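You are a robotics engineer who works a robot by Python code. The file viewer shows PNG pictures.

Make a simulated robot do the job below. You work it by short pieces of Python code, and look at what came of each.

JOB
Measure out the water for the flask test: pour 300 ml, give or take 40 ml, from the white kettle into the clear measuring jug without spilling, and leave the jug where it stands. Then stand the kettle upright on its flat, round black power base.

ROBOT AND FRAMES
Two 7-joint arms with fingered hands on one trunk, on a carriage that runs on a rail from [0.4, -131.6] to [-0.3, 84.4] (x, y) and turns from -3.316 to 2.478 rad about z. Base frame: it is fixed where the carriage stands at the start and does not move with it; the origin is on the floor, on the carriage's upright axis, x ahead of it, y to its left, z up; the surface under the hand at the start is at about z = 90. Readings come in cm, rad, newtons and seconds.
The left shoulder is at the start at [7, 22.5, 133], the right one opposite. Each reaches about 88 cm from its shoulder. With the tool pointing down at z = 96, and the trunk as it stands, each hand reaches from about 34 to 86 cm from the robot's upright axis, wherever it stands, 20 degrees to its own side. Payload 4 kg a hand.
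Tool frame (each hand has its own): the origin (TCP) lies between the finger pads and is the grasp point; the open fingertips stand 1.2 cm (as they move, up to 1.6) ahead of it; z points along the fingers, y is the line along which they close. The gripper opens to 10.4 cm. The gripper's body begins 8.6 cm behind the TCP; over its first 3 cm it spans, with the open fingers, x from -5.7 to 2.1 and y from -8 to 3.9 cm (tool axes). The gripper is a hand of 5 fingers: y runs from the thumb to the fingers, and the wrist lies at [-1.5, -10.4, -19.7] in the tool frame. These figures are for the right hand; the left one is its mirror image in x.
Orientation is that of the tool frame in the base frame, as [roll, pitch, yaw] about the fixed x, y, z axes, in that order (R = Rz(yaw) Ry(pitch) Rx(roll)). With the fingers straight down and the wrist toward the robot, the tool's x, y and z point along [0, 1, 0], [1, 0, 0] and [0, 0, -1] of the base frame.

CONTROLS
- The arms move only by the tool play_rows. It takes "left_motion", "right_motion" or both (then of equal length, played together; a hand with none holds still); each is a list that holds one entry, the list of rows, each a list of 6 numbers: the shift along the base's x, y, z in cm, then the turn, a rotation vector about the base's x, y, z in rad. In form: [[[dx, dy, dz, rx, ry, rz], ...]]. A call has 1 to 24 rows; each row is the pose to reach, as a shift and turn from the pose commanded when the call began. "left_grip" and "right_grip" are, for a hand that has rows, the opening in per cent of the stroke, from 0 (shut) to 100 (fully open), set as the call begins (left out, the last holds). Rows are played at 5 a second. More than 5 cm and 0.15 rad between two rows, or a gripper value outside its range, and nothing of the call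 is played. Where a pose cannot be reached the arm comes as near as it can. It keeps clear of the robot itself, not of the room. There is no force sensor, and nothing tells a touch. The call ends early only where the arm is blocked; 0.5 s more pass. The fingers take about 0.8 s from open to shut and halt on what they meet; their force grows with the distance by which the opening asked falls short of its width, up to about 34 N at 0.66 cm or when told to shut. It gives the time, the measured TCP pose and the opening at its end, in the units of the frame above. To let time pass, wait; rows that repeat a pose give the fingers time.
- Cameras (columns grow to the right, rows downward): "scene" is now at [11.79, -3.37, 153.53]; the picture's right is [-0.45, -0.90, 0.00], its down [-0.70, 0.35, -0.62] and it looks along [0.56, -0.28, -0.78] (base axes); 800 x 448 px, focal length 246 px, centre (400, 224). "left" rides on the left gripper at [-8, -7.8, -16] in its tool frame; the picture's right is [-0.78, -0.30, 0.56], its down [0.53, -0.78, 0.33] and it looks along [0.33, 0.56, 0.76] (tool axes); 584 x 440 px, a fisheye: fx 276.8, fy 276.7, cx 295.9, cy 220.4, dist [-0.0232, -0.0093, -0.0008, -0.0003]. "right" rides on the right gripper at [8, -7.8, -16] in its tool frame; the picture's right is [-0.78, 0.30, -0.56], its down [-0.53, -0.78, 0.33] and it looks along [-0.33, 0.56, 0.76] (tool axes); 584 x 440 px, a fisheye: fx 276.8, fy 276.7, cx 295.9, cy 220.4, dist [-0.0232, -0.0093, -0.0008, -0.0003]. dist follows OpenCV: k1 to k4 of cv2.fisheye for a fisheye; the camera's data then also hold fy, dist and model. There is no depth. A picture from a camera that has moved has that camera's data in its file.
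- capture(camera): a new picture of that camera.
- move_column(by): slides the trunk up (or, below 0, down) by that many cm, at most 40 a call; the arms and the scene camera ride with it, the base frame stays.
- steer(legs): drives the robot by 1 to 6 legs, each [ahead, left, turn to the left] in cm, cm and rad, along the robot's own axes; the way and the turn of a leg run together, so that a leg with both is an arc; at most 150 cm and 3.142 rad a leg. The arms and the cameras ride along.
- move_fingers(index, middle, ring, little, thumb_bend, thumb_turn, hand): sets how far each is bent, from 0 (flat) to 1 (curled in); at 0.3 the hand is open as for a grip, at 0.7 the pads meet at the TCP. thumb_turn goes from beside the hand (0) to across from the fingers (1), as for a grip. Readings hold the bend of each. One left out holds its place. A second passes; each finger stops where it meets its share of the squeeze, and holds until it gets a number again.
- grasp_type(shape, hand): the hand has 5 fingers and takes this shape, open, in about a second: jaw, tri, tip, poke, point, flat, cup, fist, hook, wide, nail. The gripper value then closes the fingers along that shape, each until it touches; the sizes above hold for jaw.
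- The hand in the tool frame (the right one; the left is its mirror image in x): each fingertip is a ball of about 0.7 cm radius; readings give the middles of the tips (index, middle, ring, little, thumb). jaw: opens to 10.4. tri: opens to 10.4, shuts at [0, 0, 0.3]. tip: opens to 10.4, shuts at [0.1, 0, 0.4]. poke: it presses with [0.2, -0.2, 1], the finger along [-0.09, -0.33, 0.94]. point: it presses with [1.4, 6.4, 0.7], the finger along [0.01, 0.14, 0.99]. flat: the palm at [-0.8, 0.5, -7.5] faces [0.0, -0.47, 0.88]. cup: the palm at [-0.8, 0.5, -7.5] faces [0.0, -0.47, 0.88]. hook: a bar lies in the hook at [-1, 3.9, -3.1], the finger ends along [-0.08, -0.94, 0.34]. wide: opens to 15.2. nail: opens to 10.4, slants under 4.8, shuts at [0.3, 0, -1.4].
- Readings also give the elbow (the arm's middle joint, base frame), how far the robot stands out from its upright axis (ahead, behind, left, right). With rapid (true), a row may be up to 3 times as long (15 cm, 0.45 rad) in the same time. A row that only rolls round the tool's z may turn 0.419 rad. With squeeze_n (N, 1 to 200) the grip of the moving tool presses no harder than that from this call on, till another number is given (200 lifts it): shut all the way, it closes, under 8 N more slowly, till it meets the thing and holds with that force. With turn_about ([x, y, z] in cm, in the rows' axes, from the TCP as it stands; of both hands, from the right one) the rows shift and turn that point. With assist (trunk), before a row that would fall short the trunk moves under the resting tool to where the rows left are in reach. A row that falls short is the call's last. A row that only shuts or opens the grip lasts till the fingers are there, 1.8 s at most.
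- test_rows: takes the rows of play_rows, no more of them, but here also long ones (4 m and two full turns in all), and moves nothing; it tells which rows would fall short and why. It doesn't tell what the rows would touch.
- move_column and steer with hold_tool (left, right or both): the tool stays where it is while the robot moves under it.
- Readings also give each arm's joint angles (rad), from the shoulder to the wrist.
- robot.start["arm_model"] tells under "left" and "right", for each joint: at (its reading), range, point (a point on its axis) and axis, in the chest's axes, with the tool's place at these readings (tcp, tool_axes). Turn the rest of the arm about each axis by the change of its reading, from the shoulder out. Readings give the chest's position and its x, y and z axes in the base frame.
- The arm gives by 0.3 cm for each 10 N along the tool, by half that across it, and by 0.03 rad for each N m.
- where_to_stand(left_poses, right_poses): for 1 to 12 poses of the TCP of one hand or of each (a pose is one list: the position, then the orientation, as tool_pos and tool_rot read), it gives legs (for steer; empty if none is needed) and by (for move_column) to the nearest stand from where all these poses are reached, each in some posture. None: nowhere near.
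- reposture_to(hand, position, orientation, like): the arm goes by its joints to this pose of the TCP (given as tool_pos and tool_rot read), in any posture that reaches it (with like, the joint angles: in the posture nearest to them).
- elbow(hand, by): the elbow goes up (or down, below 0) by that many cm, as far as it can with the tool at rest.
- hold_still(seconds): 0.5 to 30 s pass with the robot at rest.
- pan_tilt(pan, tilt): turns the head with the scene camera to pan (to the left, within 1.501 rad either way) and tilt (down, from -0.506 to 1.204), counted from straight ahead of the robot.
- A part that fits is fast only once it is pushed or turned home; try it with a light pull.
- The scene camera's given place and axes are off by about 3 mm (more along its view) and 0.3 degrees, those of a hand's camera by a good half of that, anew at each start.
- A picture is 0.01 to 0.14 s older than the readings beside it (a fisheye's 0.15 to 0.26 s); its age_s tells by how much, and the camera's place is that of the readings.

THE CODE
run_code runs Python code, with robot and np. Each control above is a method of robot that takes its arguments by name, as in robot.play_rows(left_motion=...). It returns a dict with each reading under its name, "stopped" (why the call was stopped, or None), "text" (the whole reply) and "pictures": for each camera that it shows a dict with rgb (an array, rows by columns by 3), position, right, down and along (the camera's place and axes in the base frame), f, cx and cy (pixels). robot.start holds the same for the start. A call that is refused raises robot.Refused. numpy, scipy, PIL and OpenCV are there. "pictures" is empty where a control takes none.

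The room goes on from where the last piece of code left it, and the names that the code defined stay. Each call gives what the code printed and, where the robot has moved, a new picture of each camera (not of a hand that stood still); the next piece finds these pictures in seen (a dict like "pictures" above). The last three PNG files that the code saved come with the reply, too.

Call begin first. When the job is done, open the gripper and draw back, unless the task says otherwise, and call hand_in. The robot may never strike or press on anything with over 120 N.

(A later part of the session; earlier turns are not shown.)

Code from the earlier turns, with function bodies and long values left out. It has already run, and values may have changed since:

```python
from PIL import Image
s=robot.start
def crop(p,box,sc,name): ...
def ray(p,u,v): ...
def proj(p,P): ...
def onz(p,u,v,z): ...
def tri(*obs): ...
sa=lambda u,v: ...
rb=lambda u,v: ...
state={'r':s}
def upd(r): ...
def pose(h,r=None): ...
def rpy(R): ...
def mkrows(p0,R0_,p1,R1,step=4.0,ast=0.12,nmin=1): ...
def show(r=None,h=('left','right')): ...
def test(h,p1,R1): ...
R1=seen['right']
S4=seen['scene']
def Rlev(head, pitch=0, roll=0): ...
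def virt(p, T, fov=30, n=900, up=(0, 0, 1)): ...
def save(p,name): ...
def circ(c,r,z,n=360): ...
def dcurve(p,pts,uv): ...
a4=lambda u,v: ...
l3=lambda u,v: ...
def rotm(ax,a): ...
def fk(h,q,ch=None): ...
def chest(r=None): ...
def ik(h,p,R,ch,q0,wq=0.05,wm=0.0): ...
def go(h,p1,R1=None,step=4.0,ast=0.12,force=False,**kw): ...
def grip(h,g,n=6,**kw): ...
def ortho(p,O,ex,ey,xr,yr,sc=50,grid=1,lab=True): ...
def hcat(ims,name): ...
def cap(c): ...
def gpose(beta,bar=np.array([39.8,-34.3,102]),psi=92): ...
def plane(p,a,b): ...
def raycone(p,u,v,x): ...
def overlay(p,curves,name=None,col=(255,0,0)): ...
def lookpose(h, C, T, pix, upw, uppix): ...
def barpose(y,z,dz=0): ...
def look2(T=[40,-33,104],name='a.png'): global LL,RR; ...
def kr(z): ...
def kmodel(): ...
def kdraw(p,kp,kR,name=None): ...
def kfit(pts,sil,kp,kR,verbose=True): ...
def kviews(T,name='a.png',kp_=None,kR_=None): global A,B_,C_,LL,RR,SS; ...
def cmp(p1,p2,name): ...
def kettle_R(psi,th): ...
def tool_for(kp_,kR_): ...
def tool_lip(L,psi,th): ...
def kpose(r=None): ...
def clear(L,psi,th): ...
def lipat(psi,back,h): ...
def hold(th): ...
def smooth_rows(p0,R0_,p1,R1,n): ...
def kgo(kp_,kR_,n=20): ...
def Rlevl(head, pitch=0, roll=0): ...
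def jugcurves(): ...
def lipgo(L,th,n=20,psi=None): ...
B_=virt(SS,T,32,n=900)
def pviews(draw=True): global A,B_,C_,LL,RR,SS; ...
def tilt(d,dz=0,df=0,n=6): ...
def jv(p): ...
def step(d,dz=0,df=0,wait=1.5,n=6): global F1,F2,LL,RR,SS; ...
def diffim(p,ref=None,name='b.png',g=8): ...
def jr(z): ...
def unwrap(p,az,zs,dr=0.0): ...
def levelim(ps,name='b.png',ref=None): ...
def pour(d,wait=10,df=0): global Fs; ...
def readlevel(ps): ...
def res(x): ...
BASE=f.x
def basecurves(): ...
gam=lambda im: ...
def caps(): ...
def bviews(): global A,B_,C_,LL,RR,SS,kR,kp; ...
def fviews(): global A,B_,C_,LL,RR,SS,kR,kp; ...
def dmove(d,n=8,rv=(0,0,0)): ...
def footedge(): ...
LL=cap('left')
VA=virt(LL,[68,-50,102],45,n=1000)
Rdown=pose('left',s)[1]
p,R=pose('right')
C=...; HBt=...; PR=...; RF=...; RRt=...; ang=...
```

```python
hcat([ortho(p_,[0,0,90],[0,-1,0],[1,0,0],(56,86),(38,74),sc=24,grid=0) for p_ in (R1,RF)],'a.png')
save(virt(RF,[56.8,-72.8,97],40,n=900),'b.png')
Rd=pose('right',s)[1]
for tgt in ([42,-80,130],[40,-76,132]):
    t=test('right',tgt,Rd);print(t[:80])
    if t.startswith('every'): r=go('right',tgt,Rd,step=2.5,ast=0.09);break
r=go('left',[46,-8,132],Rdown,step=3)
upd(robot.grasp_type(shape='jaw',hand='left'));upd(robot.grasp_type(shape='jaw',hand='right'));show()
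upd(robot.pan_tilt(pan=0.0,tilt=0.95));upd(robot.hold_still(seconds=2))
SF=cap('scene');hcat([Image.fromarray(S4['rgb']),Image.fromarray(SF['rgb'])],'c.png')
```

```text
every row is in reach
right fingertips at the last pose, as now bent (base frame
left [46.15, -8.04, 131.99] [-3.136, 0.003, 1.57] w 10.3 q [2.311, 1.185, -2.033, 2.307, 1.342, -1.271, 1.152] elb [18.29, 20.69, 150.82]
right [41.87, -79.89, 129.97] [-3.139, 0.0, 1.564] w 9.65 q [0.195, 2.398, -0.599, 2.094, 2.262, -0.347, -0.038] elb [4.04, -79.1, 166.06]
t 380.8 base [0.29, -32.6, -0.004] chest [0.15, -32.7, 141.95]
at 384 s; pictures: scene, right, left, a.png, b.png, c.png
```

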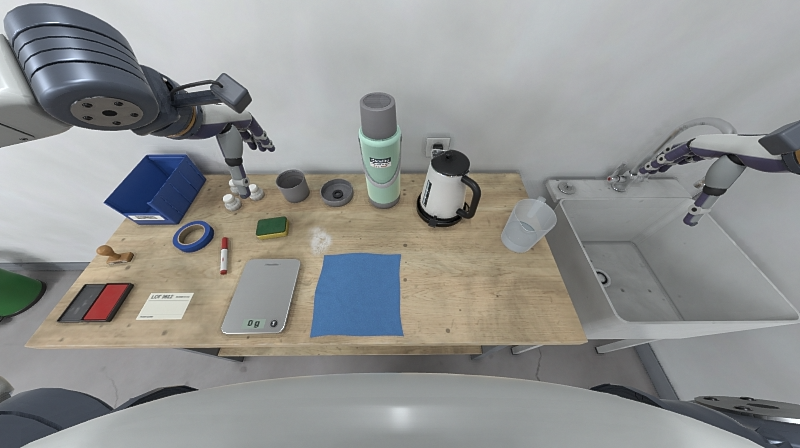

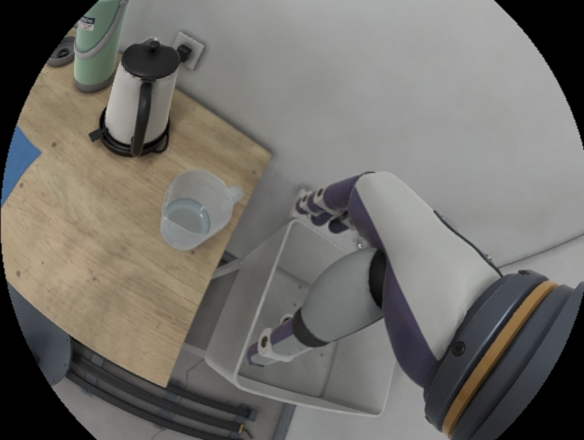

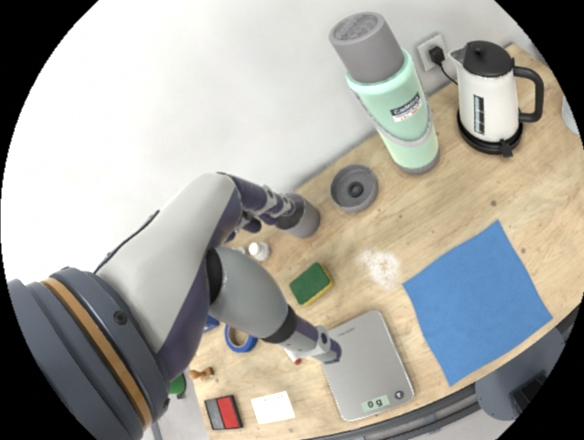

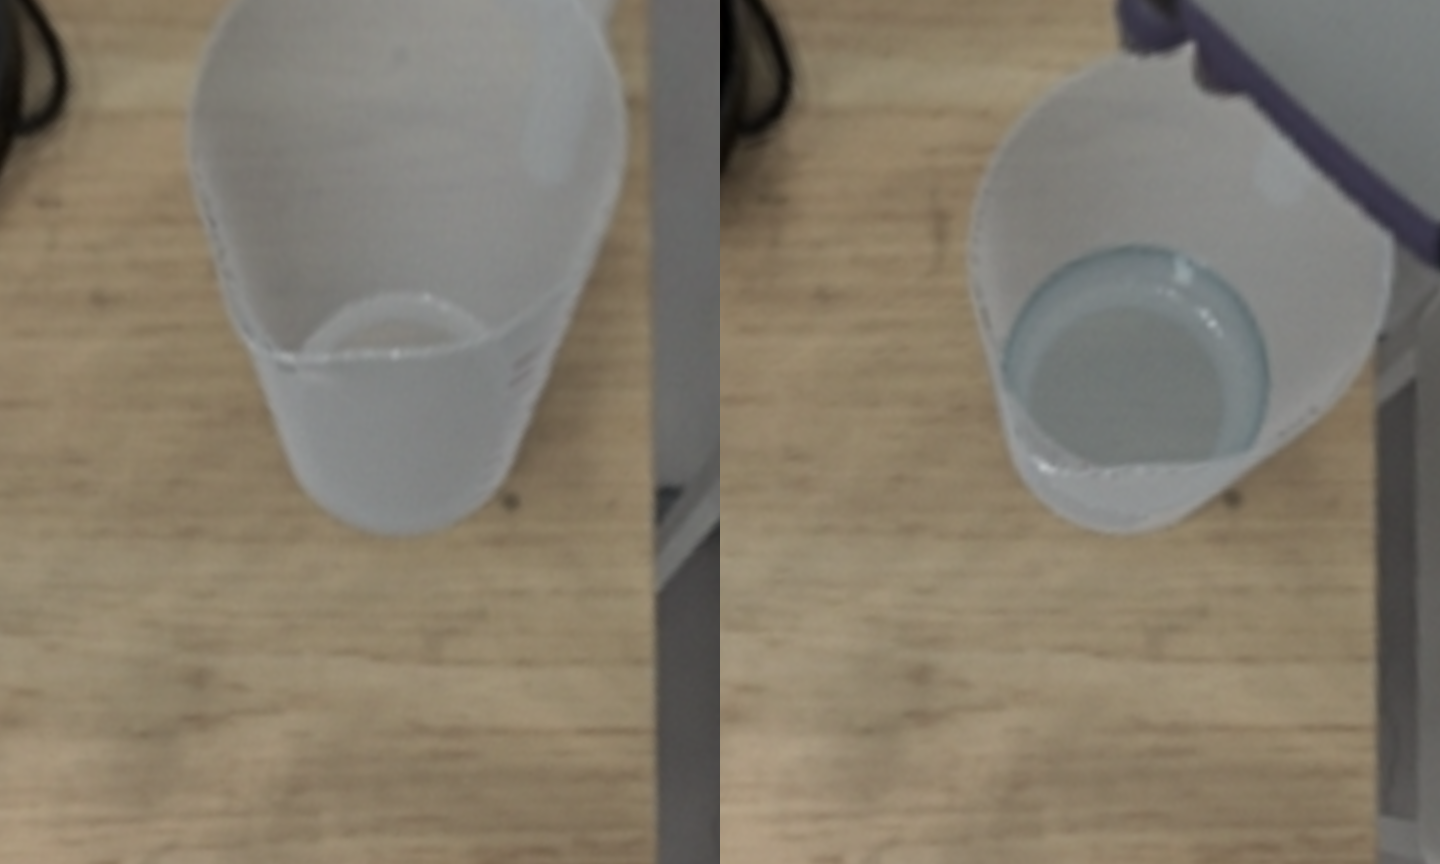

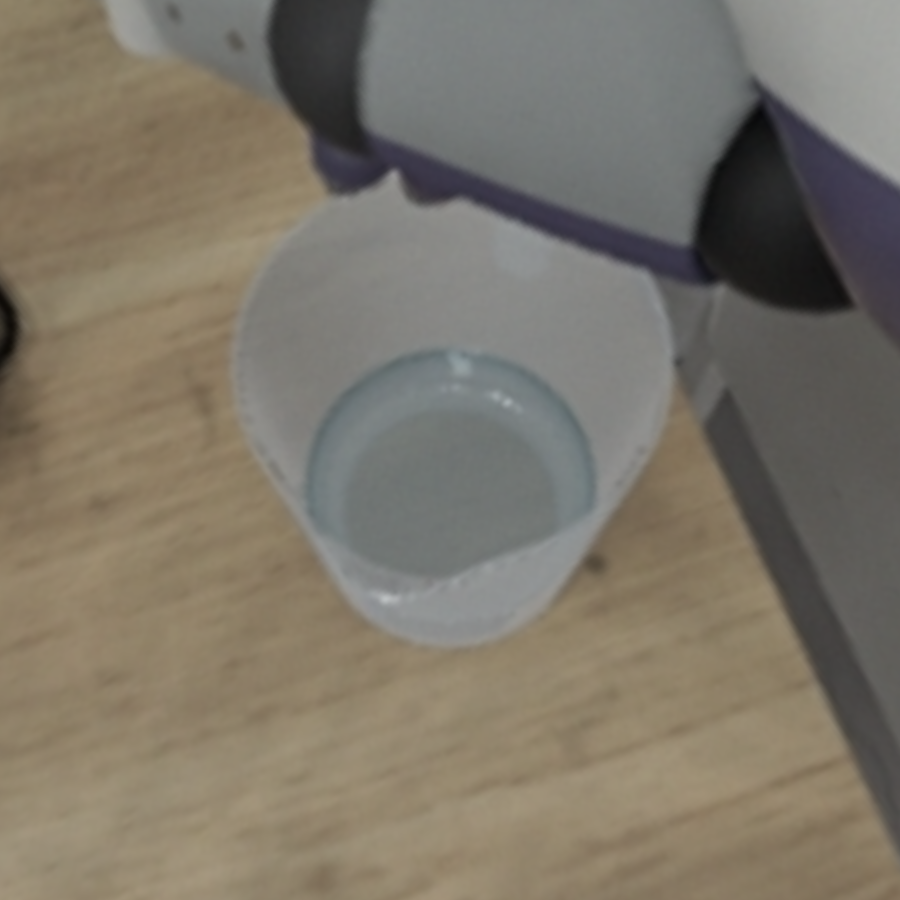

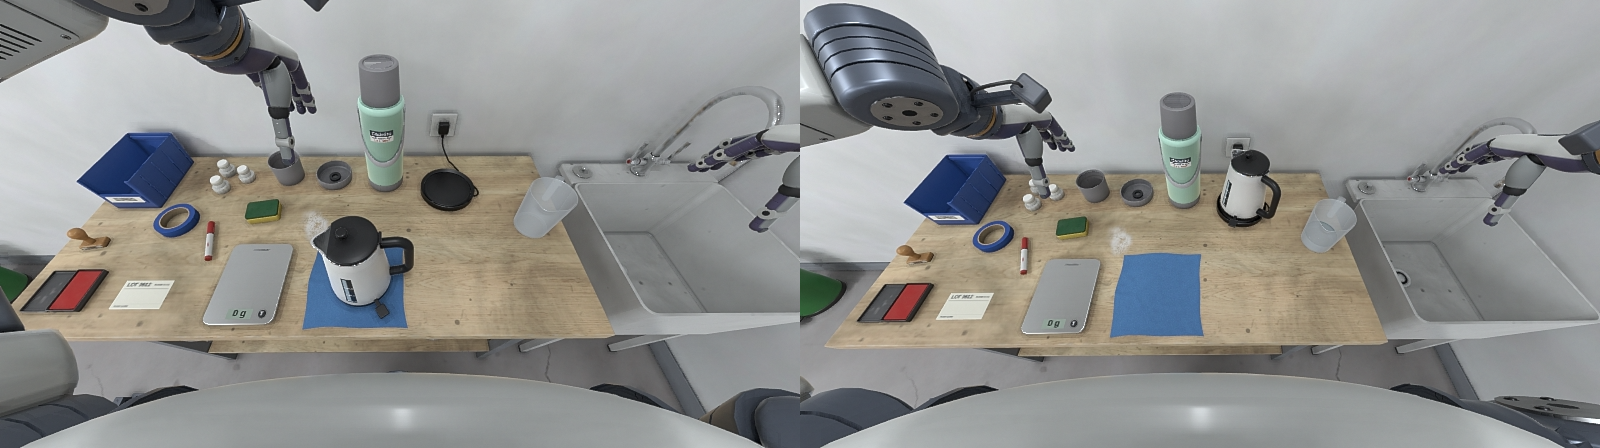

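Request:
hand_in()

```text
Handed in.
```

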